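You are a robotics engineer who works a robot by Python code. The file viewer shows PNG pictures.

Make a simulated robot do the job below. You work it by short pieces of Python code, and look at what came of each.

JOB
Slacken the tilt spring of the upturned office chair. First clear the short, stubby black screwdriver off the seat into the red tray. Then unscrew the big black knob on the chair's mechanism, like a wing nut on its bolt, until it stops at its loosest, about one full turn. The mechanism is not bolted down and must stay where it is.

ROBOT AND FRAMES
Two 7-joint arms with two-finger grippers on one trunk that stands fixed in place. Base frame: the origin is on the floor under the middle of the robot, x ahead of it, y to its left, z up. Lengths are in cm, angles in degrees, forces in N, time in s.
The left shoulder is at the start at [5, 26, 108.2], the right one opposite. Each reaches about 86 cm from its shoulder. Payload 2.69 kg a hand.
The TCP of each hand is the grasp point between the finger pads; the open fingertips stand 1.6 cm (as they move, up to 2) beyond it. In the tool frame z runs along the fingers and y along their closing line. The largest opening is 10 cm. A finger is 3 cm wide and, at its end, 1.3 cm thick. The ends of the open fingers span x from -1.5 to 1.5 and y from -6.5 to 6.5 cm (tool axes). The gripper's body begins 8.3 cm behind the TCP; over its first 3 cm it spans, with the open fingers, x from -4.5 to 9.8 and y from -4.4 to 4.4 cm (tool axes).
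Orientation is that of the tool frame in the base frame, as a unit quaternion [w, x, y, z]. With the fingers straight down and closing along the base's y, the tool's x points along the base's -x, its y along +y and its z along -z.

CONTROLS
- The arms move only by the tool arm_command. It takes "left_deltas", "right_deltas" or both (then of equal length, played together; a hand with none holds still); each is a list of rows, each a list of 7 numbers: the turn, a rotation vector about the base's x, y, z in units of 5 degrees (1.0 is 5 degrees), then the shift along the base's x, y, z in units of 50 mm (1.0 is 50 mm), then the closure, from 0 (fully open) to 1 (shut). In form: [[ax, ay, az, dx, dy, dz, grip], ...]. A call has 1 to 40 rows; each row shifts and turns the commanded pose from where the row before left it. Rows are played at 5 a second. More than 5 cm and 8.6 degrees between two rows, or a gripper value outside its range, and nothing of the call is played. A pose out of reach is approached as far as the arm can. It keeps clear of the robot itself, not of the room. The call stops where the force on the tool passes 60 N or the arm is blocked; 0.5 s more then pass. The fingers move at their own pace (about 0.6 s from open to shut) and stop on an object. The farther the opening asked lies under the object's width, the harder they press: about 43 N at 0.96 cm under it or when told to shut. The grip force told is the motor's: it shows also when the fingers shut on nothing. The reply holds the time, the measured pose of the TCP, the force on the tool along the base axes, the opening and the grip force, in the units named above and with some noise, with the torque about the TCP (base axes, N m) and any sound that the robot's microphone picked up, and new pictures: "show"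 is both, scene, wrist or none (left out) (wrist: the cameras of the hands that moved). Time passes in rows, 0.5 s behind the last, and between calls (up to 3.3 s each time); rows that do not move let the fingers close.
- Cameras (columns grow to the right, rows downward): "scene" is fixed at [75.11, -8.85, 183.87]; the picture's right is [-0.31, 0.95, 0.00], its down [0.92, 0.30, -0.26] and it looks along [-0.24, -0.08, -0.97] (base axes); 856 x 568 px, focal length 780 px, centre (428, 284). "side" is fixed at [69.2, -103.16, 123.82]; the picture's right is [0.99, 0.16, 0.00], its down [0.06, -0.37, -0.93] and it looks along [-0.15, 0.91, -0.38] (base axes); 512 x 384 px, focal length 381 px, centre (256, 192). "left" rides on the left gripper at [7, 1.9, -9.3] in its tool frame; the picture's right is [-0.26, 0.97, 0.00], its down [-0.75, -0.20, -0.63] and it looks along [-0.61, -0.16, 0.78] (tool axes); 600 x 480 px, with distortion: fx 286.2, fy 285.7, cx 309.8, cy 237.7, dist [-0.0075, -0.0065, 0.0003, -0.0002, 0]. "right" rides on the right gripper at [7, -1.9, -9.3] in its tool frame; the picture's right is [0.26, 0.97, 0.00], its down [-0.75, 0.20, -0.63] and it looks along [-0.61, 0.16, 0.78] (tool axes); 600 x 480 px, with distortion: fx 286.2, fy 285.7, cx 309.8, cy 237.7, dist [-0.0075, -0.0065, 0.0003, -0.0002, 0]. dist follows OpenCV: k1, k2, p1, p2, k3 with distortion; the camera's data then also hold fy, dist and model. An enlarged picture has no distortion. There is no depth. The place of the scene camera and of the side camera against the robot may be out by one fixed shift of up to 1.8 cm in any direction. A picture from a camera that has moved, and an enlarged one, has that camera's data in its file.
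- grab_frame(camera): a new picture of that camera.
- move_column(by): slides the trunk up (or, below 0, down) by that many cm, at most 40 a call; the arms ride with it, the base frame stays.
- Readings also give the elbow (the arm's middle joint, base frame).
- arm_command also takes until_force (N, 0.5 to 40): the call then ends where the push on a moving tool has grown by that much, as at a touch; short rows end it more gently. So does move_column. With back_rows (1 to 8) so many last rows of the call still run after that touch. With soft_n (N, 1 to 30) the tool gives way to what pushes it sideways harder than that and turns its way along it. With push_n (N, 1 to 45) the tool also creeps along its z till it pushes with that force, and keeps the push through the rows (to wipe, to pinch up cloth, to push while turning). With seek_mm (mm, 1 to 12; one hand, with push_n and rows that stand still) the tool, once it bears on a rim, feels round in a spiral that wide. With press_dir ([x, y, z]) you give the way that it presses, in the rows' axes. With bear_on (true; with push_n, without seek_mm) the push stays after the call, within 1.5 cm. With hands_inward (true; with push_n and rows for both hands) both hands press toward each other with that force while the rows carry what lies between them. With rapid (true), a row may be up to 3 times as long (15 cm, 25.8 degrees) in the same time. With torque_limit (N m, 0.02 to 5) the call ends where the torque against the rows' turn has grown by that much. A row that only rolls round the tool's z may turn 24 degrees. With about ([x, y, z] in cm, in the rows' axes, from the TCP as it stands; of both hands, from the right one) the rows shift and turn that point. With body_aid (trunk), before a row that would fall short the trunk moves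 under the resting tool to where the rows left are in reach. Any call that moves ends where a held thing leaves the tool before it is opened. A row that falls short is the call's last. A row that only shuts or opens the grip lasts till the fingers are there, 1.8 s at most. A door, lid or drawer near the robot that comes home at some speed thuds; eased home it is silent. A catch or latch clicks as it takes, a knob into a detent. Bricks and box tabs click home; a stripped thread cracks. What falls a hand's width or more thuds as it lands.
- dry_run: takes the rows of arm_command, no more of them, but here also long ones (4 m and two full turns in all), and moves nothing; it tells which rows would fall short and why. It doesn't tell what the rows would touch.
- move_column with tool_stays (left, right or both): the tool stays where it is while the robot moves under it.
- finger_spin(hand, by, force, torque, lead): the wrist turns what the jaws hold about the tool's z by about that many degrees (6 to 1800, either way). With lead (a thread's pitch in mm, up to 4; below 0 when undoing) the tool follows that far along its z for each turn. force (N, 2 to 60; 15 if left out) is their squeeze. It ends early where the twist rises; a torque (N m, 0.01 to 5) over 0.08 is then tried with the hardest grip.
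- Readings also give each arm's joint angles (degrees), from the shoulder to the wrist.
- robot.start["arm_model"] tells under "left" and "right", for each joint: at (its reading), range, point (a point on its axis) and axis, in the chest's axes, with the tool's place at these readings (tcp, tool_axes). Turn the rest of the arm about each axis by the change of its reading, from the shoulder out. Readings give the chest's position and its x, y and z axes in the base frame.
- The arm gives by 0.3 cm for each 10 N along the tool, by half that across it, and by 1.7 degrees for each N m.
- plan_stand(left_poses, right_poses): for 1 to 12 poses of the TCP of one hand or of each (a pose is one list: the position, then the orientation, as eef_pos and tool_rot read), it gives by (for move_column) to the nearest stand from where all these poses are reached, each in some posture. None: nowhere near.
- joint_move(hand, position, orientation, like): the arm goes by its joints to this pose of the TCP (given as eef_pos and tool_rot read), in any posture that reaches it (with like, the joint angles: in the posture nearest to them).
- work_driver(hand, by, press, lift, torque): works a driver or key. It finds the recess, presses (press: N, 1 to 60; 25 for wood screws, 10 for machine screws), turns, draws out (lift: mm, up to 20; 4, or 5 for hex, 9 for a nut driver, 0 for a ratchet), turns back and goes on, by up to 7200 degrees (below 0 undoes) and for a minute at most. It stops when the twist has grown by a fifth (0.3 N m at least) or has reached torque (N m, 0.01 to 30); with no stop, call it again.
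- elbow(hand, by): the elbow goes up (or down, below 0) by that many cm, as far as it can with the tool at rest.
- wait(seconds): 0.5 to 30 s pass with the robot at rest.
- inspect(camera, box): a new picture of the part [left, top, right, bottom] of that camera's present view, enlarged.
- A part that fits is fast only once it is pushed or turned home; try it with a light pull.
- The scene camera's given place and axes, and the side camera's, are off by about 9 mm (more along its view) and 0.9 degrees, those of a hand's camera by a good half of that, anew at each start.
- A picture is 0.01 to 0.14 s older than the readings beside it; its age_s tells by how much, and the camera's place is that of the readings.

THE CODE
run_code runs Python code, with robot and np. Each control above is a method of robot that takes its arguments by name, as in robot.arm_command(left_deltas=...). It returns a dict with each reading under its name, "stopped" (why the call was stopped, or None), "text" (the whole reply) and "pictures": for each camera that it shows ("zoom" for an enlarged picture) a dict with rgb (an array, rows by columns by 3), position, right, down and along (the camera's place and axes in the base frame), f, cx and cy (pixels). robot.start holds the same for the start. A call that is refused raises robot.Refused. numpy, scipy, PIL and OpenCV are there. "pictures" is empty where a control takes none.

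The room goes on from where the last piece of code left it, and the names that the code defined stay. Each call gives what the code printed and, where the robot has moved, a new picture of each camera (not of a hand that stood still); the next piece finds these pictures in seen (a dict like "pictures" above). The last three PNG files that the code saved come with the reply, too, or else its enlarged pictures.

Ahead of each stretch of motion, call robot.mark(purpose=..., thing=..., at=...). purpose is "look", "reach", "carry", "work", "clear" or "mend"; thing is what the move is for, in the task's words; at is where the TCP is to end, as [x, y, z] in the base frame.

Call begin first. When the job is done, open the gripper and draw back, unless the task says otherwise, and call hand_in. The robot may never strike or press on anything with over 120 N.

Request:
begin()

```text
The code runs in /workdir/runs/start0.
t: 0.0
left_eef_pos: [46.49, 10.9, 120.1]
left_tool_rot: [0.0, -0.001, 1.0, 0.0]
left_ft_force: [0.4, 0.5, 0.3]
left_torque: [-0.01, 0.0, 0.0]
left_gripper_width: 9.99
left_grip_force: 0.2
left_joint angles: [124.2, 19.7, -83.7, 73.0, -62.1, 114.9, -118.5]
left_elbow: [31.3, 35.12, 126.32]
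right_eef_pos: [45.53, -29.88, 115.07]
right_tool_rot: [0.0, -0.001, 1.0, 0.0]
right_ft_force: [-0.3, 0.0, -0.4]
right_torque: [-0.02, 0.04, -0.03]
right_gripper_width: 9.99
right_grip_force: 0.1
right_joint angles: [123.5, 48.5, -89.5, 89.3, -66.5, 115.2, -133.7]
right_elbow: [24.52, -49.47, 121.14]
trunk travel left (down, up): [-14.0, 18.2]
chest position: [0.07, 0.09, 108.21]
chest axes: [[1.0, -0.0002, 0.0], [0.0002, 1.0, 0.0], [0.0, 0.0, 1.0]]
at 0 s; pictures: scene, right, left, side
```

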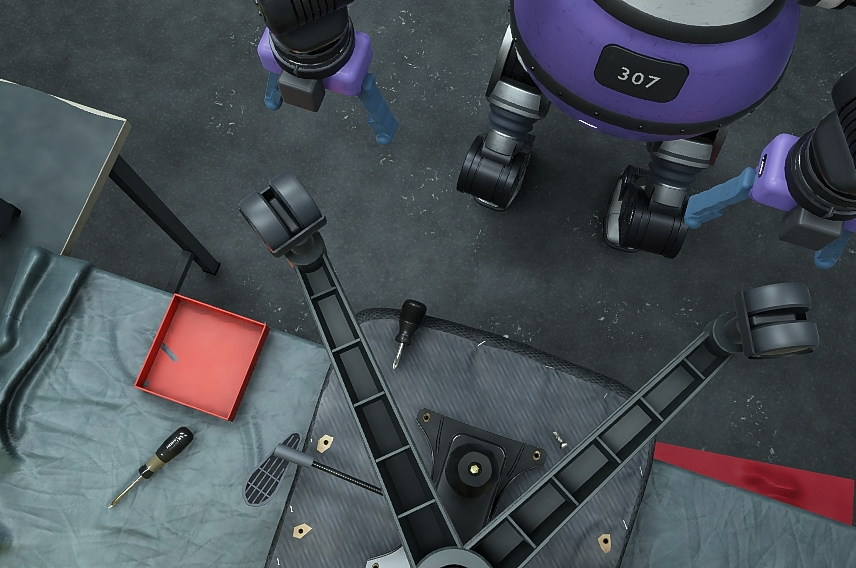

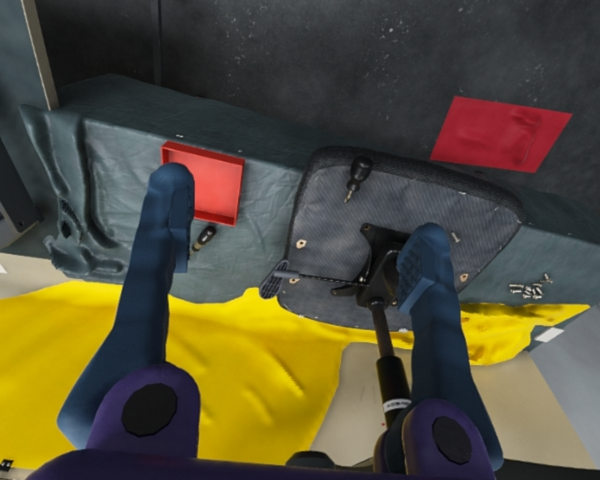

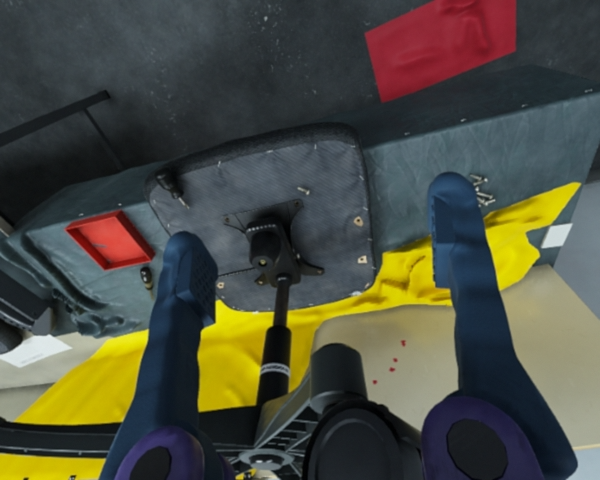

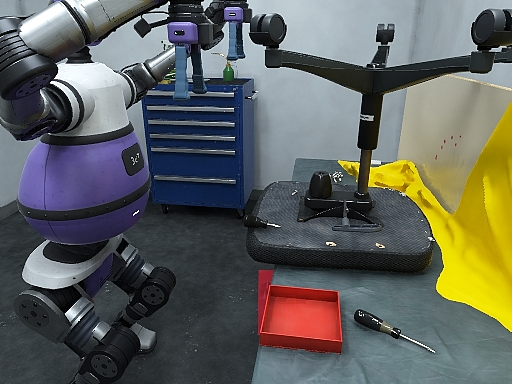

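```python
import json
print(robot.start.keys())
print(robot.start['arm_model'])
for k,p in robot.start['pictures'].items():
    print(k,{a:b for a,b in p.items() if a!='rgb'})
from PIL import Image
Z={}
def zoom(name,cam,box):
    r=robot.inspect(camera=cam,box=box)
    p=r['pictures']['zoom']; Z[name]=p
    Image.fromarray(p['rgb']).save(name+'.png')
    print(name,p['rgb'].shape,{a:b for a,b in p.items() if a!='rgb'})
    return p
zoom('a','scene',[340,280,580,520]);zoom('b','side',[230,150,390,270]);zoom('c','right',[300,130,480,330])
```

```text
dict_keys(['stopped', 'text', 't', 'left_eef_pos', 'left_tool_rot', 'left_ft_force', 'left_torque', 'left_gripper_width', 'left_grip_force', 'left_joint angles', 'left_elbow', 'right_eef_pos', 'right_tool_rot', 'right_ft_force', 'right_torque', 'right_gripper_width', 'right_grip_force', 'right_joint angles', 'right_elbow', 'trunk travel left (down, up)', 'chest position', 'chest axes', 'pictures', 'arm_model'])
{'left': {'at': [124.19, 19.74, -83.66, 73.01, -62.13, 114.94, -118.52], 'range': [[-66.0, 170.0], [-23.0, 147.0], [-147.0, 147.0], [2.0, 144.0], [-164.0, 164.0], [-115.0, 115.0], [-172.0, 172.0]], 'point': [[5.0, 19.14, 0.0], [5.0, 26.0, 0.0], [12.71, 29.34, 5.24], [31.13, 35.28, 18.01], [36.93, 28.32, 23.19], [46.37, 11.0, 32.38], [46.37, 11.0, 26.88]], 'axis': [[0.0, -1.0, 0.0], [-0.5619, 0.0, 0.8272], [-0.7786, -0.3378, -0.5288], [0.5893, -0.104, -0.8012], [-0.4338, 0.7959, -0.4224], [0.878, 0.4787, 0.0003], [-0.0006, 0.0006, 1.0]], 'slides': [False, False, False, False, False, False, False], 'tcp': [46.38, 10.99, 11.88], 'tool_axes': [[-1.0, -0.0013, -0.0006], [-0.0013, 1.0, -0.0006], [0.0006, -0.0006, -1.0]]}, 'right': {'at': [123.53, 48.46, -89.48, 89.32, -66.47, 115.16, -133.68], 'range': [[-66.0, 170.0], [-23.0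, 147.0], [-147.0, 147.0], [2.0, 144.0], [-164.0, 164.0], [-115.0, 115.0], [-172.0, 172.0]], 'point': [[5.0, -19.14, 0.0], [5.0, -26.0, 0.0], [10.47, -33.41, 3.63], [24.48, -49.37, 12.93], [31.98, -44.19, 18.01], [45.59, -29.96, 27.26], [45.59, -29.95, 21.76]], 'axis': [[0.0, -1.0, 0.0], [0.5524, 0.0, -0.8336], [0.5528, -0.7485, 0.3663], [-0.558, -0.006, 0.8299], [0.6255, 0.6541, 0.4253], [-0.7228, 0.6911, 0.0001], [0.0, 0.0002, -1.0]], 'slides': [False, False, False, False, False, False, False], 'tcp': [45.59, -29.95, 6.76], 'tool_axes': [[-1.0, 0.0006, 0.0], [0.0006, 1.0, 0.0002], [0.0, 0.0002, -1.0]]}}
scene {'position': array([ 75.11,  -8.85, 183.87]), 'right': array([-0.3134,  0.9496,  0.    ]), 'down': array([ 0.9181,  0.303 , -0.2556]), 'along': array([-0.2427, -0.0801, -0.9668]), 'f': 780.3, 'cx': 428.0, 'cy': 284.0, 'age_s': 0.097}
right {'position': array([ 38.39, -31.86, 124.32]), 'right': array([-0.2566,  0.9665,  0.0017]), 'down': array([0.7504, 0.198 , 0.6306]), 'along': array([ 0.6091,  0.1631, -0.7761]), 'f': 286.2, 'cx': 309.8, 'cy': 237.7, 'fy': 285.7, 'dist': array([-0.0075, -0.0065,  0.0003, -0.0002,  0.    ]), 'model': 'radial', 'age_s': 0.112}
left {'position': array([ 39.35,  12.78, 129.41]), 'right': array([ 2.569e-01,  9.665e-01, -8.000e-04]), 'down': array([ 0.7511, -0.1991,  0.6295]), 'along': array([ 0.6082, -0.1624, -0.7771]), 'f': 286.2, 'cx': 309.8, 'cy': 237.7, 'fy': 285.7, 'dist': array([-0.0075, -0.0065,  0.0003, -0.0002,  0.    ]), 'model': 'radial', 'age_s': 0.099}
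side {'position': array([  69.2 , -103.16,  123.82]), 'right': array([0.987 , 0.1605, 0.    ]), 'down': array([ 0.0602, -0.3703, -0.9269]), 'along': array([-0.1488,  0.9149, -0.3752]), 'f': 381.4, 'cx': 256.0, 'cy': 192.0, 'age_s': 0.116}
a (568, 856, 3) {'position': array([ 75.11,  -8.85, 183.87]), 'right': array([-0.3134,  0.9496,  0.    ]), 'down': array([ 0.9181,  0.303 , -0.2556]), 'along': array([-0.2427, -0.0801, -0.9668]), 'f': 1846.7, 'cx': 352.3, 'cy': 9.5, 'age_s': 0.097}
b (384, 512, 3) {'position': array([  69.2 , -103.16,  123.82]), 'right': array([0.987 , 0.1605, 0.    ]), 'down': array([ 0.0602, -0.3703, -0.9269]), 'along': array([-0.1488,  0.9149, -0.3752]), 'f': 1220.5, 'cx': 83.2, 'cy': 134.4, 'age_s': 0.116}
c (479, 600, 3) {'position': array([ 38.39, -31.86, 124.32]), 'right': array([-0.2566,  0.9665,  0.0017]), 'down': array([0.7504, 0.198 , 0.6306]), 'along': array([ 0.6091,  0.1631, -0.7761]), 'f': 680.3, 'cx': 107.9, 'cy': 257.9, 'age_s': 0.112}
at 0 s; pictures: a.png, b.png, c.png
```

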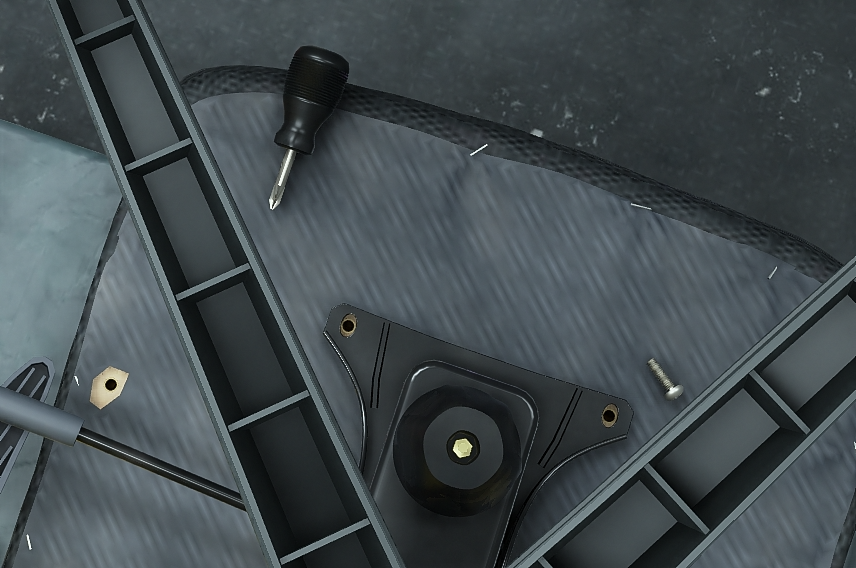

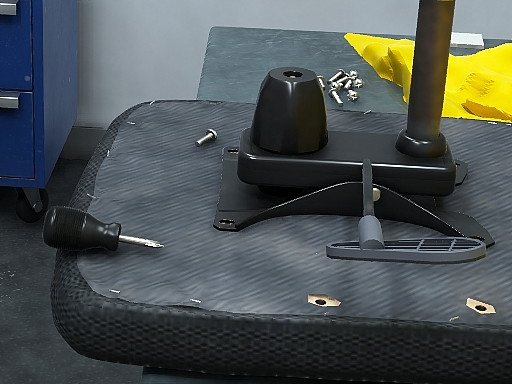

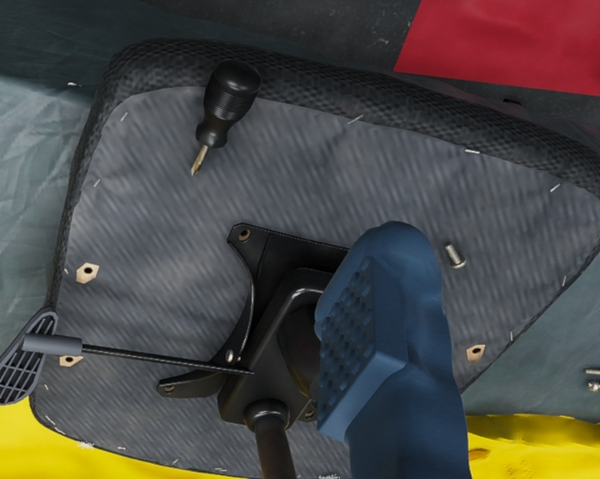

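```python
zoom('d','left',[140,150,340,310]);zoom('e','side',[290,160,370,220]);zoom('f','scene',[410,420,550,520])
```

```text
d (479, 600, 3) {'position': array([ 39.35,  12.78, 129.41]), 'right': array([ 2.569e-01,  9.665e-01, -8.000e-04]), 'down': array([ 0.7511, -0.1991,  0.6295]), 'along': array([ 0.6082, -0.1624, -0.7771]), 'f': 851.1, 'cx': 508.6, 'cy': 262.4, 'age_s': 0.099}
e (384, 512, 3) {'position': array([  69.2 , -103.16,  123.82]), 'right': array([0.987 , 0.1605, 0.    ]), 'down': array([ 0.0602, -0.3703, -0.9269]), 'along': array([-0.1488,  0.9149, -0.3752]), 'f': 2441.0, 'cx': -217.6, 'cy': 204.8, 'age_s': 0.116}
f (568, 856, 3) {'position': array([ 75.11,  -8.85, 183.87]), 'right': array([-0.3134,  0.9496,  0.    ]), 'down': array([ 0.9181,  0.303 , -0.2556]), 'along': array([-0.2427, -0.0801, -0.9668]), 'f': 4432.0, 'cx': 132.6, 'cy': -772.5, 'age_s': 0.097}
at 0 s; pictures: d.png, e.png, f.png
```

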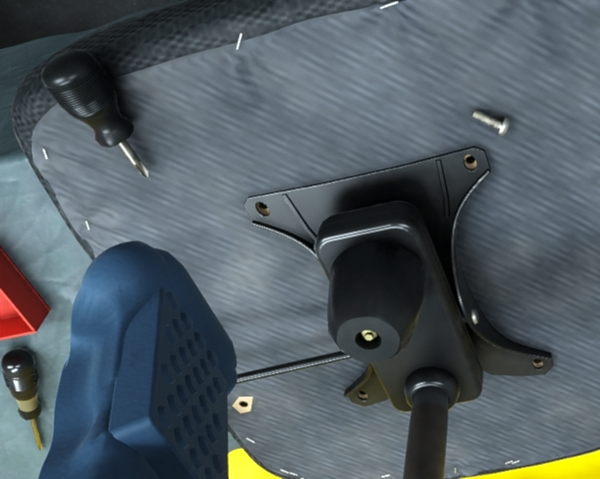

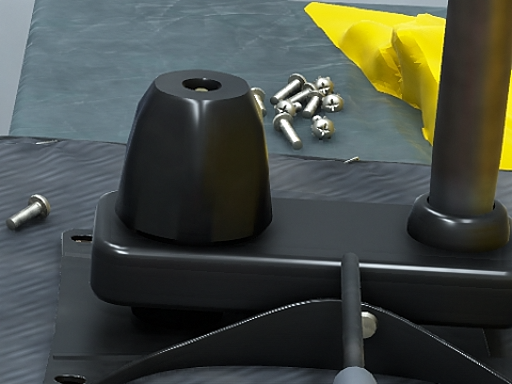

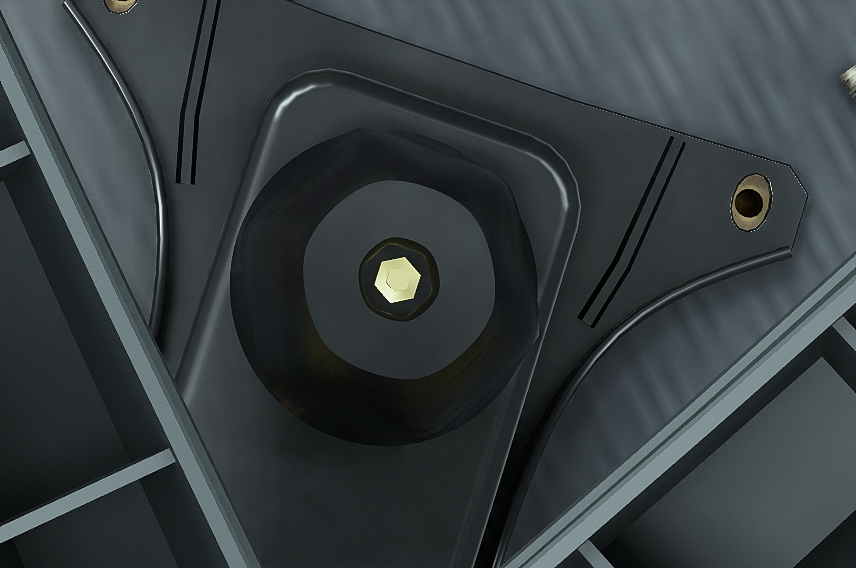

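```python
zoom('g','side',[230,0,512,200]);zoom('h','side',[240,260,400,380]);zoom('i','scene',[100,270,330,440])
```

```text
g (384, 512, 3) {'position': array([  69.2 , -103.16,  123.82]), 'right': array([0.987 , 0.1605, 0.    ]), 'down': array([ 0.0602, -0.3703, -0.9269]), 'along': array([-0.1488,  0.9149, -0.3752]), 'f': 692.5, 'cx': 47.2, 'cy': 348.6, 'age_s': 0.116}
h (384, 512, 3) {'position': array([  69.2 , -103.16,  123.82]), 'right': array([0.987 , 0.1605, 0.    ]), 'down': array([ 0.0602, -0.3703, -0.9269]), 'along': array([-0.1488,  0.9149, -0.3752]), 'f': 1220.5, 'cx': 51.2, 'cy': -217.6, 'age_s': 0.116}
i (568, 856, 3) {'position': array([ 75.11,  -8.85, 183.87]), 'right': array([-0.3134,  0.9496,  0.    ]), 'down': array([ 0.9181,  0.303 , -0.2556]), 'along': array([-0.2427, -0.0801, -0.9668]), 'f': 2607.1, 'cx': 1139.7, 'cy': 46.8, 'age_s': 0.097}
at 0 s; pictures: g.png, h.png, i.png
```

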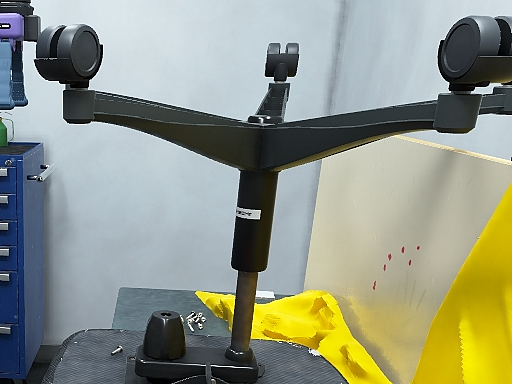

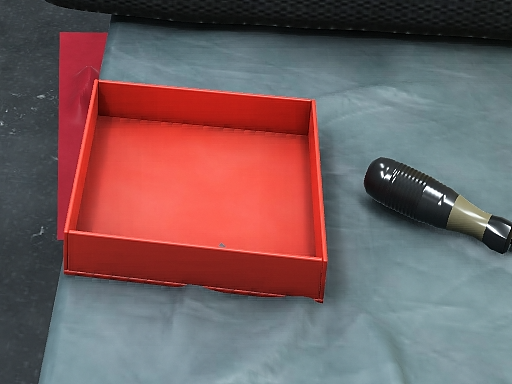

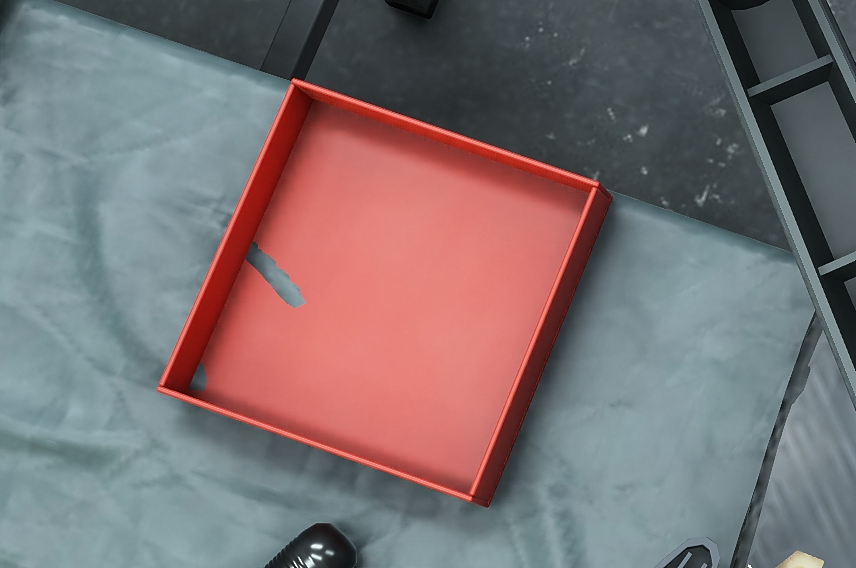

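```python
import cv2
from scipy.spatial.transform import Rotation as R
from scipy.optimize import least_squares
np.set_printoptions(precision=2,suppress=True)
for k,p in robot.start['pictures'].items(): Z[k]=p
def normpx(p,uv):
    u,v=uv
    if 'dist' in p and p['dist'] is not None:
        K=np.array([[p['f'],0,p['cx']],[0,p['fy'],p['cy']],[0,0,1]])
        x,y=cv2.undistortPoints(np.array([[[u,v]]],float),K,np.array(p['dist']))[0,0]
    else:
        x,y=(u-p['cx'])/p['f'],(v-p['cy'])/p['f']
    return x,y
def ray(p,uv):
    x,y=normpx(p,uv)
    d=np.array(p['along'])+x*np.array(p['right'])+y*np.array(p['down'])
    return np.array(p['position']),d/np.linalg.norm(d)
def tri(obs):
    A=np.zeros((3,3));b=np.zeros(3);rs=[]
    for n,uv in obs.items():
        o,d=ray(Z[n],uv);M=np.eye(3)-np.outer(d,d);A+=M;b+=M@o;rs.append((o,d,M))
    X=np.linalg.solve(A,b)
    return X,np.array([np.linalg.norm(M@(X-o)) for o,d,M in rs])
def onz(n,uv,z):
    o,d=ray(Z[n],uv);return o+d*(z-o[2])/d[2]
F={
'tip':dict(a=(272,209),b=(164,246),c=(193,175),d=(148,177)),
'h1':dict(a=(348,326),b=(226,222),c=(244,235),d=(263,208)),
'h2':dict(a=(609,415),b=(231,150),d=(471,162)),
'knob':dict(f=(399,279),e=(201,84),d=(368,339)),
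'w1':dict(a=(110,385),b=(321,301),c=(87,272),d=(243,404)),
'screw':dict(a=(675,391),b=(212,134),c=(459,262),d=(503,124)),
'neck':dict(a=(292,150),b=(120,237),c=(206,145),d=(122,142)),
't_nr':dict(i=(293,80),h=(68,232),right=(164,143),left=(66,229)),
't_nl':dict(i=(598,184),h=(96,81),right=(244,160),left=(117,210)),
't_fl':dict(i=(473,498),h=(315,99),right=(235,224),left=(151,259)),
't_fr':dict(i=(159,389),h=(326,260),left=(104,269)),
}
for k,o in F.items(): print(k,*tri(o))
```

```text
tip [ 62.47 -18.6   81.15] [0.97 1.05 0.47 1.11]
h1 [ 67.07 -12.54  80.64] [0.84 1.14 0.48 1.11]
h2 [66.85  2.64 80.7 ] [0.53 1.23 1.36]
knob [71.5  -4.83 91.05] [0.52 1.03 1.19]
w1 [ 76.04 -22.69  81.83] [2.47 3.52 2.27 7.62]
screw [64.82  5.44 81.05] [0.88 1.17 0.54 1.02]
neck [ 59.25 -18.62  81.74] [1.17 1.24 0.76 1.21]
t_nr [ 61.9  -51.28  77.14] [1.01 0.71 0.41 1.25]
t_nl [ 61.56 -37.52  76.58] [0.6  0.3  0.17 0.54]
t_fl [ 75.44 -37.68  77.38] [0.79 0.66 0.16 0.88]
t_fr [ 75.39 -51.59  77.34] [0.83 0.54 0.93]
at 0 s; pictures: none, as the robot has not moved
```

```python
zoom('j','scene',[240,40,420,160]);zoom('k','scene',[670,150,856,280]);zoom('l','side',[140,0,300,120])
```

```text
j (568, 856, 3) {'position': array([ 75.11,  -8.85, 183.87]), 'right': array([-0.31,  0.95,  0.  ]), 'down': array([ 0.92,  0.3 , -0.26]), 'along': array([-0.24, -0.08, -0.97]), 'f': 3693.3, 'cx': 891.9, 'cy': 1154.9, 'age_s': 0.097}
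k (568, 856, 3) {'position': array([ 75.11,  -8.85, 183.87]), 'right': array([-0.31,  0.95,  0.  ]), 'down': array([ 0.92,  0.3 , -0.26]), 'along': array([-0.24, -0.08, -0.97]), 'f': 3409.2, 'cx': -1014.0, 'cy': 585.5, 'age_s': 0.097}
l (384, 512, 3) {'position': array([  69.2 , -103.16,  123.82]), 'right': array([0.99, 0.16, 0.  ]), 'down': array([ 0.06, -0.37, -0.93]), 'along': array([-0.15,  0.91, -0.38]), 'f': 1220.5, 'cx': 371.2, 'cy': 614.4, 'age_s': 0.116}
at 0 s; pictures: j.png, k.png, l.png
```

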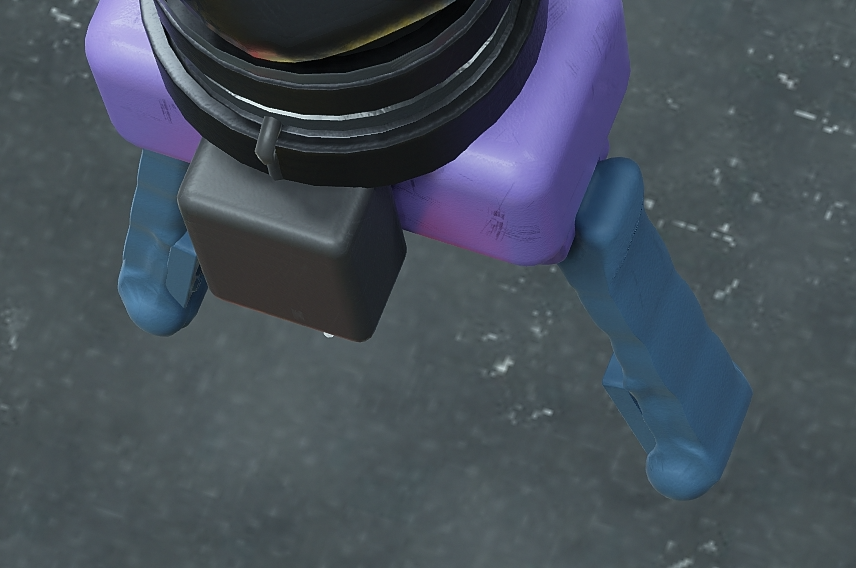

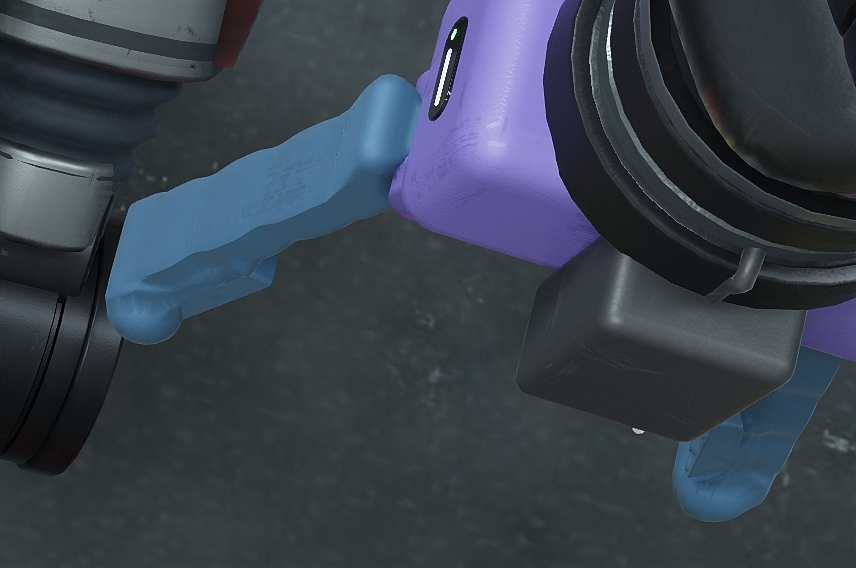

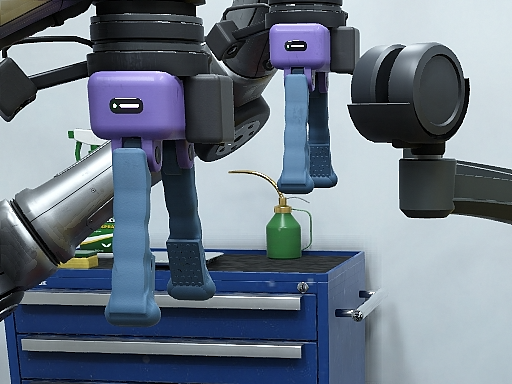

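```python
del F['w1']['d']
cam_of=dict(a='scene',f='scene',i='scene',j='scene',k='scene',scene='scene',b='side',e='side',g='side',h='side',l='side',side='side',c='right',right='right',d='left',left='left')
RP=np.array(robot.start['right_eef_pos']);LP=np.array(robot.start['left_eef_pos'])
known=[('l',(133,315),RP+[0,-5.8,-0.9]),('l',(191,290),RP+[0,5.8,-0.9]),('l',(295,186),LP+[0,-5.8,-.9]),('l',(322,181),LP+[0,5.8,-.9]),
('j',(682,464),RP+[.8,5.8,-.9]),('j',(158,300),RP+[.8,-5.8,-.9]),('k',(143,309),LP+[.8,-5.8,-.9]),('k',(711,484),LP+[.8,5.8,-.9])]
F['w2']=dict(scene=(302,531),b=(481,307),c=(68,359),d=(243,404))
F['w3']=dict(scene=(604,543),c=(477,353),left=(358.5,221.5))
F['st1']=dict(a=(479,150),c=(355,119),d=(239,41))
F['st2']=dict(a=(641,206),c=(472,151),d=(389,5))
F['h3']=dict(c=(169,387),d=(363,395),b=(484,240))
F['longtip']=dict(scene=(108,509),side=(436,352.5),d=(41,448))
def proj(p,X,dx=np.zeros(6)):
    Rm=R.from_rotvec(np.radians(dx[3:])).as_matrix()
    M=np.array([p['right'],p['down'],p['along']])@Rm.T
    c=M@(np.array(X)-np.array(p['position'])-dx[:3])
    return c[:2]/c[2]
cams=['scene','side','right','left'];names=list(F)
basef=dict(scene=780,side=381,right=286,left=286)
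def res(v):
    D={c:v[6*i:6*i+6] for i,c in enumerate(cams)};P=v[24:].reshape(-1,3);r=[]
    for c in cams:
        s=(1.1,0.6) if c in('scene','side') else (0.35,0.35)
        r+=list(D[c][:3]/s[0])+list(D[c][3:]/s[1])
    for n,X in zip(names,P):
        for z,uv in F[n].items():
            c=cam_of[z];r+=list((proj(Z[z],X,D[c])-normpx(Z[z],uv))*basef[c]/0.7)
    for z,uv,X in known:
        c=cam_of[z];r+=list((proj(Z[z],X,D[c])-normpx(Z[z],uv))*80/0.2)
    return np.array(r)
v0=np.concatenate([np.zeros(24)]+[tri(F[n])[0] for n in names])
s=least_squares(res,v0,loss='soft_l1')
D={c:s.x[6*i:6*i+6] for i,c in enumerate(cams)}
print(D, np.sqrt(np.mean(s.fun**2)),np.abs(s.fun).max())
PT=dict(zip(names,s.x[24:].reshape(-1,3)))
for n in names: print(n,PT[n])
def corr(p,dx):
    q=dict(p);Rm=R.from_rotvec(np.radians(dx[3:])).as_matrix()
    q['position']=np.array(p['position'])+dx[:3]
    for k in('right','down','along'): q[k]=Rm@np.array(p[k])
    return q
Z0=dict(Z)
Z={k:corr(p,D[cam_of[k]]) for k,p in Z0.items()}
```

```text
{'scene': array([ 0.63, -1.37,  0.01,  0.48, -0.45,  0.16]), 'side': array([-0.1 , -0.39,  0.49,  0.14, -0.18, -0.86]), 'right': array([-0.1 ,  0.24,  0.42, -0.51, -0.06,  0.1 ]), 'left': array([-0.36,  0.14, -0.05,  0.13,  0.31,  0.2 ])} 0.8748505037897497 5.26499270220442
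tip [ 63.17 -18.6   80.87]
h1 [ 67.88 -12.5   80.28]
h2 [67.91  2.65 80.35]
knob [72.51 -5.01 90.81]
w1 [ 75.1  -23.93  80.07]
screw [65.58  5.64 80.65]
neck [ 59.91 -18.55  81.54]
t_nr [ 62.52 -51.52  76.82]
t_nl [ 62.4  -37.86  76.05]
t_fl [ 76.28 -37.85  77.04]
t_fr [ 76.23 -51.7   76.99]
w2 [ 86.4 -23.   80. ]
w3 [75.6  13.95 79.94]
st1 [56.13 -8.62 80.06]
st2 [56.28  1.05 80.05]
h3 [ 87.95 -12.52  80.11]
longtip [ 92.47 -49.32  74.62]
at 0 s; pictures: none, as the robot has not moved
```

```python
for k,o in F.items(): print(k,*tri(o))
print('handle end',tri(dict(a=(325,49),b=(44,226),c=(240,65),d=(62,57))))
print('handle mid',tri(dict(a=(314,88),b=(72,229),c=(229,96),d=(83,88))))
for uv in[(289,72),(348,86),(283,100),(338,108),(325,47),(292,150),(272,209)]: print(uv,onz('a',uv,81.7))
for uv in[(62,206),(62,248),(44,226),(120,237),(164,246)]:
    o,d=ray(Z['b'],uv);print('b',uv,o+d*(-18.4-o[1])/d[1])
print('knob')
for uv in[(154,84),(248,84),(138,110),(260,112),(127,150),(267,152),(120,190),(271,192),(116,212),(272,218),(194,215)]:
    o,d=ray(Z['e'],uv);print('e',uv,o+d*(-5-o[1])/d[1])
for uv,z in[((399,279),90.8),((303,275),90.8),((496,285),90.8),((400,180),90.8),((400,379),90.8),((231,285),84.8),((539,300),84.8),((375,128),84.8),((385,445),84.8)]: print('f',uv,onz('f',uv,z))
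print('tray floor',tri(dict(i=(313,100),h=(78,232))), tri(dict(i=(488,505),h=(310,134))))
print('tray floor corner nl (h)',[onz('h',(99,115),z) for z in (72,73,74)])
print('tray bottom outer (h)',[ (onz('h',(65,273),z),onz('h',(323,302),z)) for z in (72,73,74)])
print('hub',tri(dict(scene=(453,580),g=(262,119))))
print('casterR',tri(dict(scene=(281,213),g=(68,52))))
print('casterR stem',tri(dict(scene=(306,248),g=(79,92))))
print('casterL',[onz('scene',(778,320),z) for z in (116,119,122)])
print('col base',tri(dict(d=(431,385),e=(460,218),c=(267,414))))
```

```text
tip [ 63.18 -18.61  80.85] [0.06 0.09 0.07 0.04]
h1 [ 67.84 -12.51  80.29] [0.06 0.14 0.06 0.04]
h2 [67.8   2.67 80.4 ] [0.16 0.22 0.1 ]
knob [72.51 -4.99 90.8 ] [0.03 0.03 0.05]
w1 [ 75.12 -23.95  80.07] [0.05 0.14 0.16]
screw [65.58  5.64 80.67] [0.02 0.08 0.02 0.09]
neck [ 59.92 -18.63  81.46] [0.22 0.29 0.34 0.21]
t_nr [ 62.54 -51.51  76.85] [0.11 0.02 0.26 0.27]
t_nl [ 62.23 -37.66  76.28] [0.43 0.51 0.2  0.58]
t_fl [ 76.27 -37.85  77.02] [0.01 0.16 0.01 0.18]
t_fr [ 76.2  -51.72  76.99] [0.07 0.07 0.13]
w2 [ 86.44 -23.03  79.99] [0.1  0.07 0.06 0.04]
w3 [75.49 14.   80.06] [0.2  0.24 0.04]
st1 [56.13 -8.64 80.07] [0.08 0.04 0.05]
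st2 [56.28  1.04 80.05] [0.06 0.04 0.04]
h3 [ 87.99 -12.52  80.09] [0.23 0.15 0.24]
longtip [ 92.46 -49.32  74.62] [0.04 0.06 0.03]
handle end (array([ 53.74, -18.68,  81.83]), array([0.08, 0.09, 0.14, 0.05]))
handle mid (array([ 55.98, -18.59,  81.73]), array([0.11, 0.13, 0.16, 0.06]))
(289, 72) [ 55.58 -20.12  81.7 ]
(348, 86) [ 55.29 -16.7   81.7 ]
(283, 100) [ 57.22 -19.92  81.7 ]
(338, 108) [ 56.67 -16.83  81.7 ]
(325, 47) [ 53.56 -18.66  81.7 ]
(292, 150) [ 59.76 -18.52  81.7 ]
(272, 209) [ 63.25 -18.5   81.7 ]
b (62, 206) [ 55.03 -18.4   83.54]
b (62, 248) [ 55.02 -18.4   79.86]
b (44, 226) [ 53.59 -18.4   81.69]
b (120, 237) [ 59.63 -18.4   81.19]
b (164, 246) [ 63.09 -18.4   80.67]
knob
e (154, 84) [70.53 -5.   90.68]
e (248, 84) [74.42 -5.   90.89]
e (138, 110) [69.93 -5.   89.49]
e (260, 112) [75.   -5.   89.68]
e (127, 150) [69.57 -5.   87.65]
e (267, 152) [75.43 -5.   87.91]
e (120, 190) [69.38 -5.   85.81]
e (271, 192) [75.73 -5.   86.11]
e (116, 212) [69.26 -5.   84.78]
e (272, 218) [75.87 -5.   84.92]
e (194, 215) [72.58 -5.   84.85]
f (399, 279) [72.5  -5.02 90.8 ]
f (303, 275) [73.05 -6.91 90.8 ]
f (496, 285) [71.99 -3.1  90.8 ]
f (400, 180) [70.61 -5.6  90.8 ]
f (400, 379) [74.38 -4.4  90.8 ]
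f (231, 285) [73.57 -8.12 84.8 ]
f (539, 300) [71.75 -1.66 84.8 ]
f (375, 128) [69.39 -6.16 84.8 ]
f (385, 445) [75.71 -3.92 84.8 ]
tray floor (array([ 62.97, -50.73,  76.2 ]), array([0.01, 0.01])) (array([ 76.34, -37.83,  74.39]), array([0.02, 0.02]))
tray floor corner nl (h) [array([ 62.47, -34.79,  72.  ]), array([ 62.59, -36.1 ,  73.  ]), array([ 62.72, -37.41,  74.  ])]
tray bottom outer (h) [(array([ 62.13, -49.49,  72.  ]), array([ 76.67, -49.49,  72.  ])), (array([ 62.26, -50.53,  73.  ]), array([ 76.52, -50.52,  73.  ])), (array([ 62.39, -51.56,  74.  ]), array([ 76.38, -51.56,  74.  ]))]
hub (array([ 82.55,  -5.69, 118.43]), array([0.42, 0.42]))
casterR (array([ 59.97, -27.27, 126.01]), array([0.03, 0.03]))
casterR stem (array([ 61.04, -25.37, 122.12]), array([0.03, 0.03]))
casterL [array([ 52.55,  15.25, 116.  ]), array([ 53.57,  14.13, 119.  ]), array([ 54.6,  13. , 122. ])]
col base (array([83.49, -4.71, 85.1 ]), array([0.2 , 0.27, 0.08]))
at 0 s; pictures: none, as the robot has not moved
```

```python
R0=R.from_matrix(np.array([[-1,0,0],[0,1,0],[0,0,-1.]]))
def ori(tilt,az=0): return R.from_euler('z',az,degrees=True)*R.from_euler('y',-tilt,degrees=True)*R0
def q2R(q): return R.from_quat([q[1],q[2],q[3],q[0]])
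def R2q(r): x,y,z,w=r.as_quat(); return [w,x,y,z]
print(ori(20).as_matrix())
def rows_from(poses):
    out=[]
    for (p0,r0,_),(p1,r1,g) in zip(poses[:-1],poses[1:]):
        out.append([float(x) for x in list((r1*r0.inv()).as_rotvec(degrees=True)/5)+list((np.array(p1)-p0)/5)+[g]])
    return out
from math import comb
def bez(ctrl,r0,r1,g0,g1,n,ease=True,rot_span=(0,1),g_span=(0,1)):
    ctrl=np.array(ctrl,float);m=len(ctrl)-1
    T=np.linspace(0,1,400);B=sum(comb(m,i)*((1-T)**(m-i)*T**i)[:,None]*ctrl[i] for i in range(m+1))
    S=np.r_[0,np.cumsum(np.linalg.norm(np.diff(B,axis=0),axis=1))];S/=S[-1]
    w=np.ones(n)
    if ease:
        k=max(1,min(3,n//3))
        for i in range(k): w[i]=w[-1-i]=(i+1)/(k+1)
    U=np.r_[0,np.cumsum(w)]/w.sum();rv=(r1*r0.inv()).as_rotvec();out=[]
    for u in U:
        p=np.array([np.interp(u,S,B[:,i]) for i in range(3)])
        a=np.clip((u-rot_span[0])/(rot_span[1]-rot_span[0]),0,1);b=np.clip((u-g_span[0])/(g_span[1]-g_span[0]),0,1)
        out.append((p,R.from_rotvec(rv*a)*r0,float(g0+(g1-g0)*b)))
    return out
last=robot.start
def cur(): return np.array(last['right_eef_pos']),q2R(last['right_tool_rot'])
G=np.array([55.8,-18.6,82.5]);Rg=ori(20);pre=G-6*Rg.apply([0,0,1])
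p,r=cur()
P1=bez([p,[46.5,-25,102],pre-6*Rg.apply([0,0,1]),pre],r,Rg,0,0.3,13)
print(robot.dry_run(right_deltas=rows_from(P1))['text'])
K=np.array([72.5,-5,87.6])
for t in(0,35,45,55):
    for az in(-45,-35,-25,55,65,75):
        o=robot.plan_stand(right_poses=[list(K)+R2q(ori(t,az))]);print(t,az,o['text'][:150])
```

```text
[[-0.94  0.    0.34]
 [ 0.    1.    0.  ]
 [-0.34  0.   -0.94]]
every row is in reach
0 -45 by: None
0 -35 by: None
0 -25 by: None
0 55 by: None
0 65 by: None
0 75 by: None
35 -45 by: None
35 -35 by: None
35 -25 by: None
35 55 by: None
35 65 by: None
35 75 by: None
45 -45 by: None
45 -35 by: None
45 -25 by: 0.0
45 55 by: 0.0
45 65 by: None
45 75 by: None
55 -45 by: None
55 -35 by: None
55 -25 by: -10.0
55 55 by: -10.0
55 65 by: -10.0
55 75 by: None
at 0 s; pictures: scene, side
```

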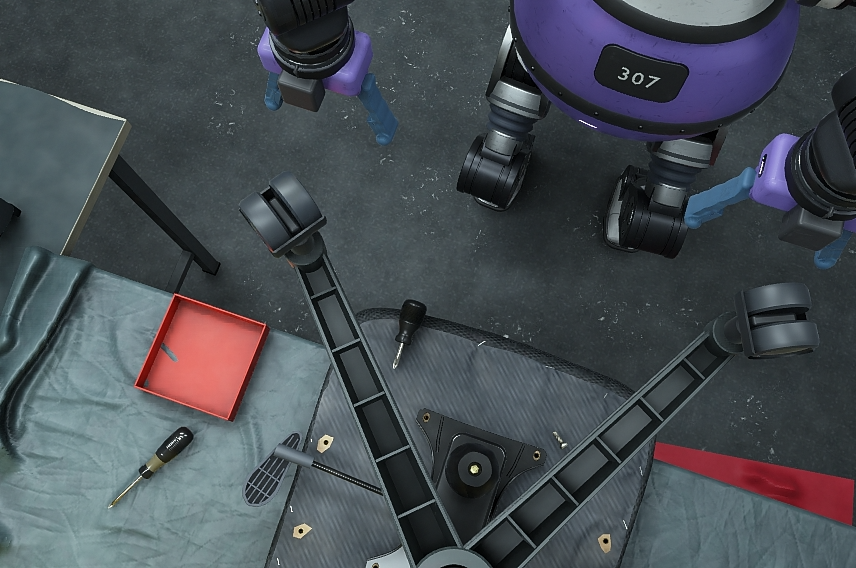

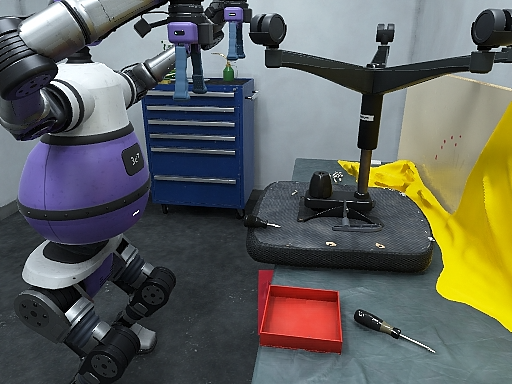

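```python
def show(o):
    print({k:o[k] for k in o if k.startswith('right_') or k in('t','stopped','chest position')})
robot.mark(purpose='reach',thing='stubby black screwdriver',at=[float(x) for x in G])
last=robot.arm_command(right_deltas=rows_from(P1))
print(last['text'])
zoom('m','right',[180,130,440,340]);zoom('n','side',[190,150,330,255])
```

```text
t: 3.1
left_eef_pos: [46.49, 10.91, 120.1]
left_tool_rot: [0.0, -0.001, 1.0, 0.0]
left_ft_force: [0.1, 1.2, -0.2]
left_torque: [-0.02, -0.01, 0.0]
left_gripper_width: 9.99
left_grip_force: 0.1
left_joint angles: [124.2, 19.7, -83.6, 73.0, -62.1, 114.9, -118.5]
left_elbow: [31.3, 35.12, 126.32]
right_eef_pos: [53.91, -18.66, 88.08]
right_tool_rot: [0.174, 0.003, 0.985, 0.0]
right_ft_force: [0.6, -0.5, 0.3]
right_torque: [0.0, 0.02, 0.03]
right_gripper_width: 6.84
right_grip_force: 0.0
right_joint angles: [102.8, 40.2, -107.7, 105.7, -102.0, 70.2, -111.2]
right_elbow: [30.75, -45.75, 113.37]
right joints allow a turn about the tool's z of: [290.0, -60.0]
trunk travel left (down, up): [-14.0, 18.2]
chest position: [0.07, 0.1, 108.2]
chest axes: [[1.0, 0.0, 0.0], [0.0, 1.0, -0.0001], [0.0, 0.0001, 1.0]]
m (479, 600, 3) {'position': array([ 44.14, -20.5 ,  94.35]), 'right': array([-0.24,  0.97, -0.09]), 'down': array([0.49, 0.2 , 0.85]), 'along': array([ 0.84,  0.16, -0.52]), 'f': 648.8, 'cx': 299.4, 'cy': 245.6, 'age_s': 0.097}
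n (384, 512, 3) {'position': array([  69.2 , -103.16,  123.82]), 'right': array([0.99, 0.16, 0.  ]), 'down': array([ 0.06, -0.37, -0.93]), 'along': array([-0.15,  0.91, -0.38]), 'f': 1394.9, 'cx': 241.4, 'cy': 153.6, 'age_s': 0.101}
at 3 s; pictures: scene, right, side, m.png, n.png
```

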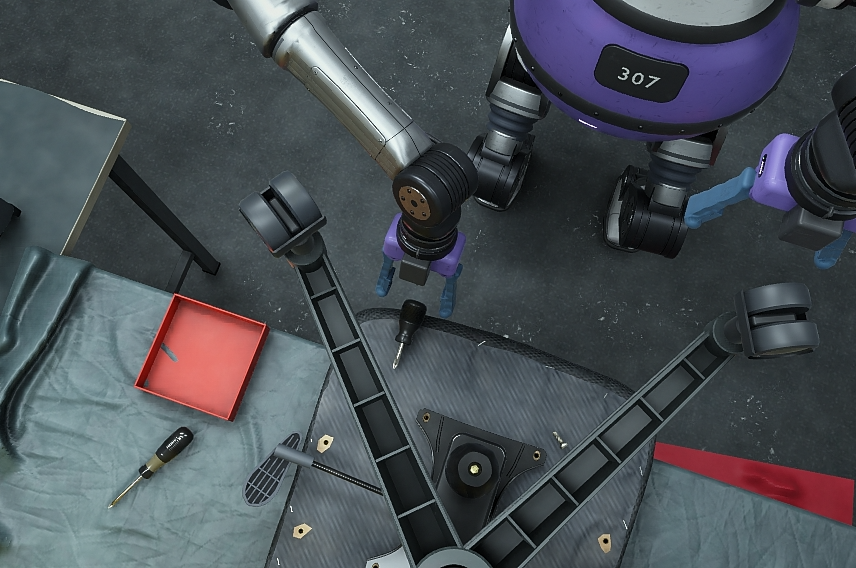

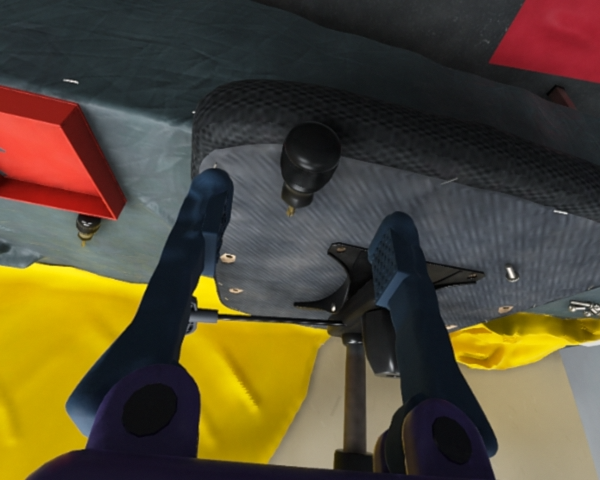

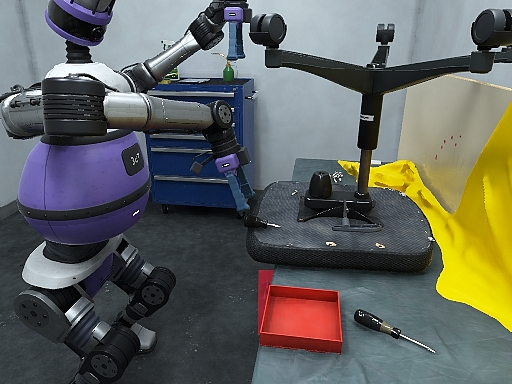

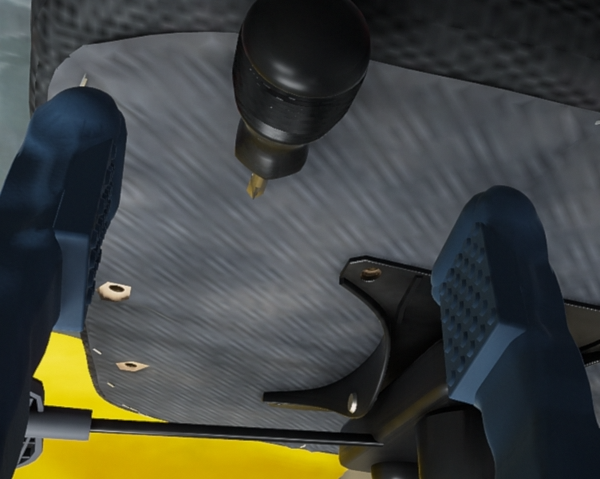

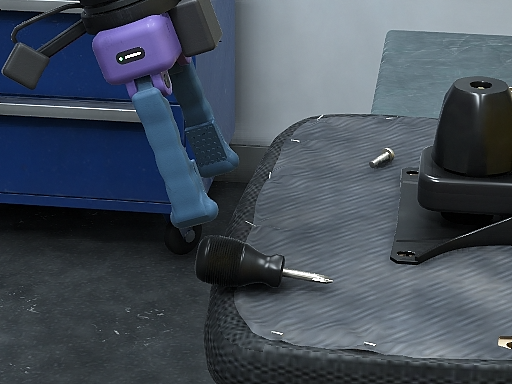

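```python
def camM(p): return np.array([p['right'],p['down'],p['along']])
M0=camM(Z0['right']);DR=np.r_[M0@D['right'][:3],M0@D['right'][3:]]
def corr_r(p):
    M=camM(p);return corr(p,np.r_[M.T@DR[:3],M.T@DR[3:]])
def px(p,X):
    x,y=proj(p,X);return np.array([p['cx']+p['f']*x,p['cy']+p.get('fy',p['f'])*y])
Z0['m']=Z['m'];Z0['n']=Z['n'];Z0['r1']=seen['right']
Z['m']=corr_r(Z0['m']);Z['n']=corr(Z0['n'],D['side']);Z['r1']=corr_r(Z0['r1'])
for k in('tip','h1','w1','w2'): print(k,px(Z['m'],PT[k]))
for k in('h2','screw','w3','st1','st2','t_fl','t_nl'): print(k,px(Z['r1'],PT[k]))
print(px(Z['m'],[55,-18.6,81.7]),onz('m',(305,45),81.7),onz('m',(253,199),80.85),onz('m',(271,150),81.4))
p,r=cur();print(px(Z['n'],p+r.apply([0,-4.3,1.2])),px(Z['n'],p+r.apply([0,4.3,1.2])))
```

```text
tip [254.71 191.67]
h1 [371.64 269.77]
w1 [113.34 286.64]
w2 [128.64 363.01]
h2 [473.68 276.49]
screw [516.07 276.02]
w3 [505.09 309.54]
st1 [451.65 178.66]
st2 [565.98 210.37]
t_fl [114.47 214.66]
t_nl [ 60.72 106.41]
[308.23  36.76] [ 55.28 -18.61  81.7 ] [ 63.68 -18.57  80.85] [ 60.02 -18.57  81.4 ]
[194.26 216.72] [216.64 166.29]
at 3 s; pictures: none, as the robot has not moved
```

```python
G=np.array([55.9,-18.6,82.45])
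P2=bez([pre,G],Rg,Rg,0.3,0.4,5)
rows=rows_from(P2)+[[0,0,0,0,0,0,0.5],[0,0,0,0,0,0,0.78],[0,0,0,0,0,0,0.78]]
last=robot.arm_command(right_deltas=rows);show(last)
zoom('n2','side',[190,150,330,255]);
```

```text
{'stopped': None, 't': 5.8, 'right_eef_pos': [55.99, -18.68, 82.32], 'right_tool_rot': [0.172, 0.003, 0.985, 0.0], 'right_ft_force': [-0.7, -0.4, -0.3], 'right_mean force': [-0.12, -0.39, -0.14], 'right_torque': [-0.01, 0.04, -0.01], 'right_gripper_width': 3.34, 'right_grip_force': 41.9, 'right_joint angles': [96.4, 37.4, -109.7, 99.5, -106.6, 64.8, -111.9], 'right_elbow': [32.22, -44.92, 110.53], 'chest position': [0.07, 0.09, 108.2]}
n2 (384, 512, 3) {'position': array([  69.2 , -103.16,  123.82]), 'right': array([0.99, 0.16, 0.  ]), 'down': array([ 0.06, -0.37, -0.93]), 'along': array([-0.15,  0.91, -0.38]), 'f': 1394.9, 'cx': 241.4, 'cy': 153.6, 'age_s': 0.096}
at 6 s; pictures: scene, right, side, n2.png
```

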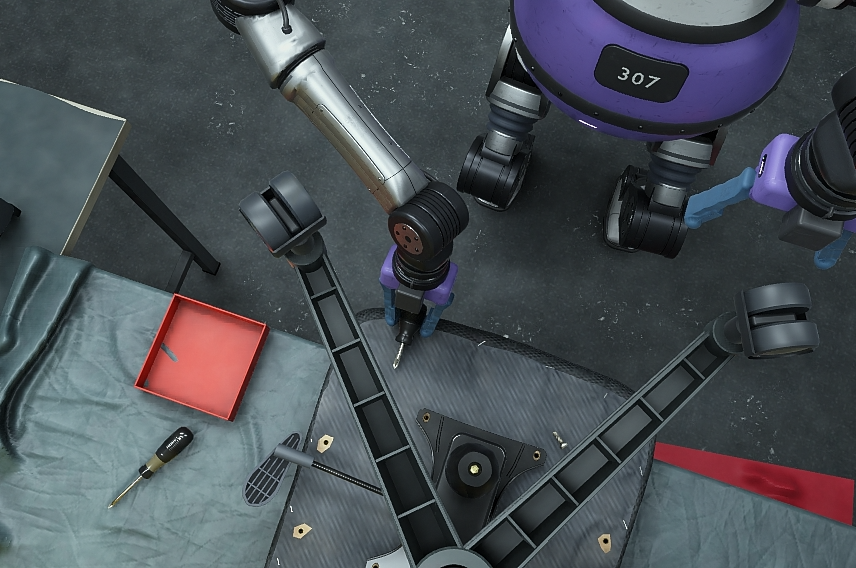

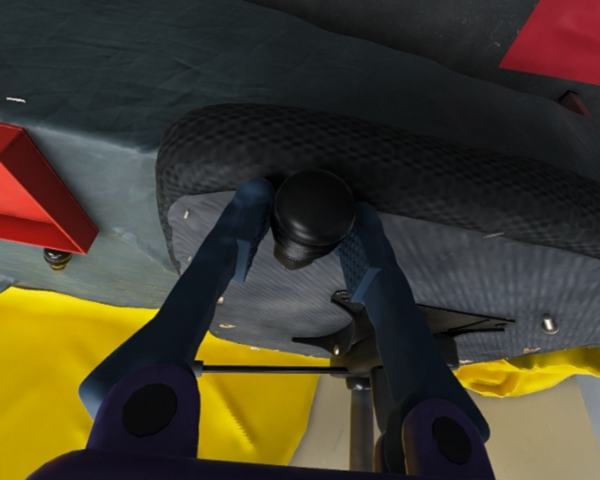

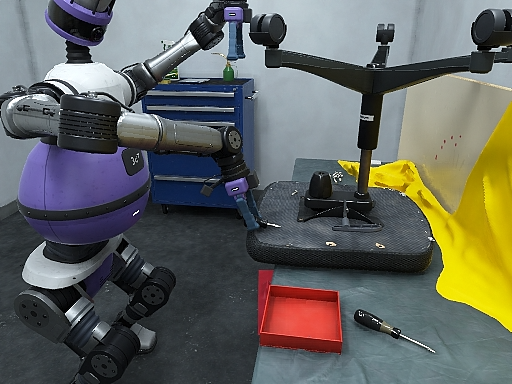

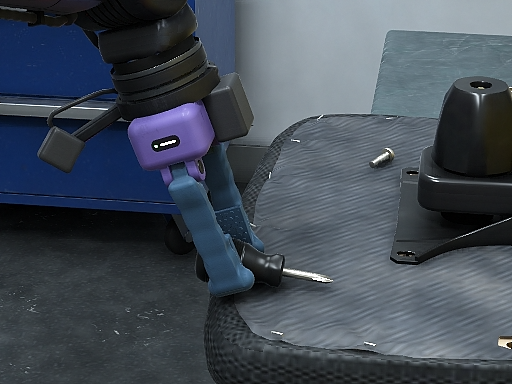

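```python
T1=np.array([66.9,-44.7,78.2])
P3=bez([G,G+[0,0,7],[60,-35,88],T1+[0,0,11],T1],Rg,Rg,0.78,0.78,15)
print(np.array([p for p,_,_ in P3]))
d=robot.dry_run(right_deltas=rows_from(P3)+[[0,0,0,0,0,-0.5,0.78]]);print(d['text'])
if 'every row' in d['text']:
    robot.mark(purpose='carry',thing='stubby black screwdriver into the red tray',at=[66.9,-44.7,76.7])
    last=robot.arm_command(right_deltas=rows_from(P3));show(last)
    if last['stopped'] is None and last['right_gripper_width']>3:
        last=robot.arm_command(right_deltas=[[0,0,0,0,0,-0.06,0.78]]*8,until_force=3);show(last)
zoom('h2','side',[240,250,400,370]);
```

```text
[[ 55.9  -18.6   82.45]
 [ 55.92 -18.67  83.19]
 [ 56.08 -19.28  84.53]
 [ 56.56 -20.96  85.91]
 [ 57.4  -23.62  86.94]
 [ 58.35 -26.4   87.48]
 [ 59.38 -29.19  87.73]
 [ 60.48 -31.96  87.75]
 [ 61.65 -34.7   87.54]
 [ 62.88 -37.38  87.07]
 [ 64.15 -39.93  86.21]
 [ 65.38 -42.22  84.77]
 [ 66.37 -43.89  82.52]
 [ 66.78 -44.52  80.42]
 [ 66.89 -44.68  78.95]
 [ 66.9  -44.7   78.2 ]]
every row is in reach
{'stopped': None, 't': 9.2, 'right_eef_pos': [66.94, -44.83, 78.16], 'right_tool_rot': [0.177, 0.002, 0.984, -0.001], 'right_ft_force': [0.6, 0.6, -0.1], 'right_torque': [-0.01, 0.0, 0.01], 'right_gripper_width': 3.34, 'right_grip_force': 42.1, 'right_joint angles': [86.5, 45.9, -105.5, 57.2, -86.7, 53.7, -167.2], 'right_elbow': [29.16, -48.41, 106.57], 'chest position': [0.07, 0.09, 108.2]}
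{'stopped': "stopped in row 7 (right hand): the force on the tool changed by as much as was asked; the commanded pose now lies on the row's line, as far along as the tool got", 't': 11.1, 'right_eef_pos': [66.94, -44.67, 76.81], 'right_tool_rot': [0.175, 0.002, 0.985, -0.002], 'right_ft_force': [-0.6, -0.5, 0.9], 'right_torque': [-0.01, 0.0, 0.04], 'right_gripper_width': 3.34, 'right_grip_force': 42.5, 'right_joint angles': [84.9, 45.3, -105.3, 56.0, -86.7, 52.5, -167.7], 'right_elbow': [29.59, -48.08, 105.4], 'chest position': [0.06, 0.09, 108.2]}
h2 (384, 512, 3) {'position': array([  69.2 , -103.16,  123.82]), 'right': array([0.99, 0.16, 0.  ]), 'down': array([ 0.06, -0.37, -0.93]), 'along': array([-0.15,  0.91, -0.38]), 'f': 1220.5, 'cx': 51.2, 'cy': -185.6, 'age_s': 0.127}
at 11 s; pictures: scene, right, side, h2.png
```

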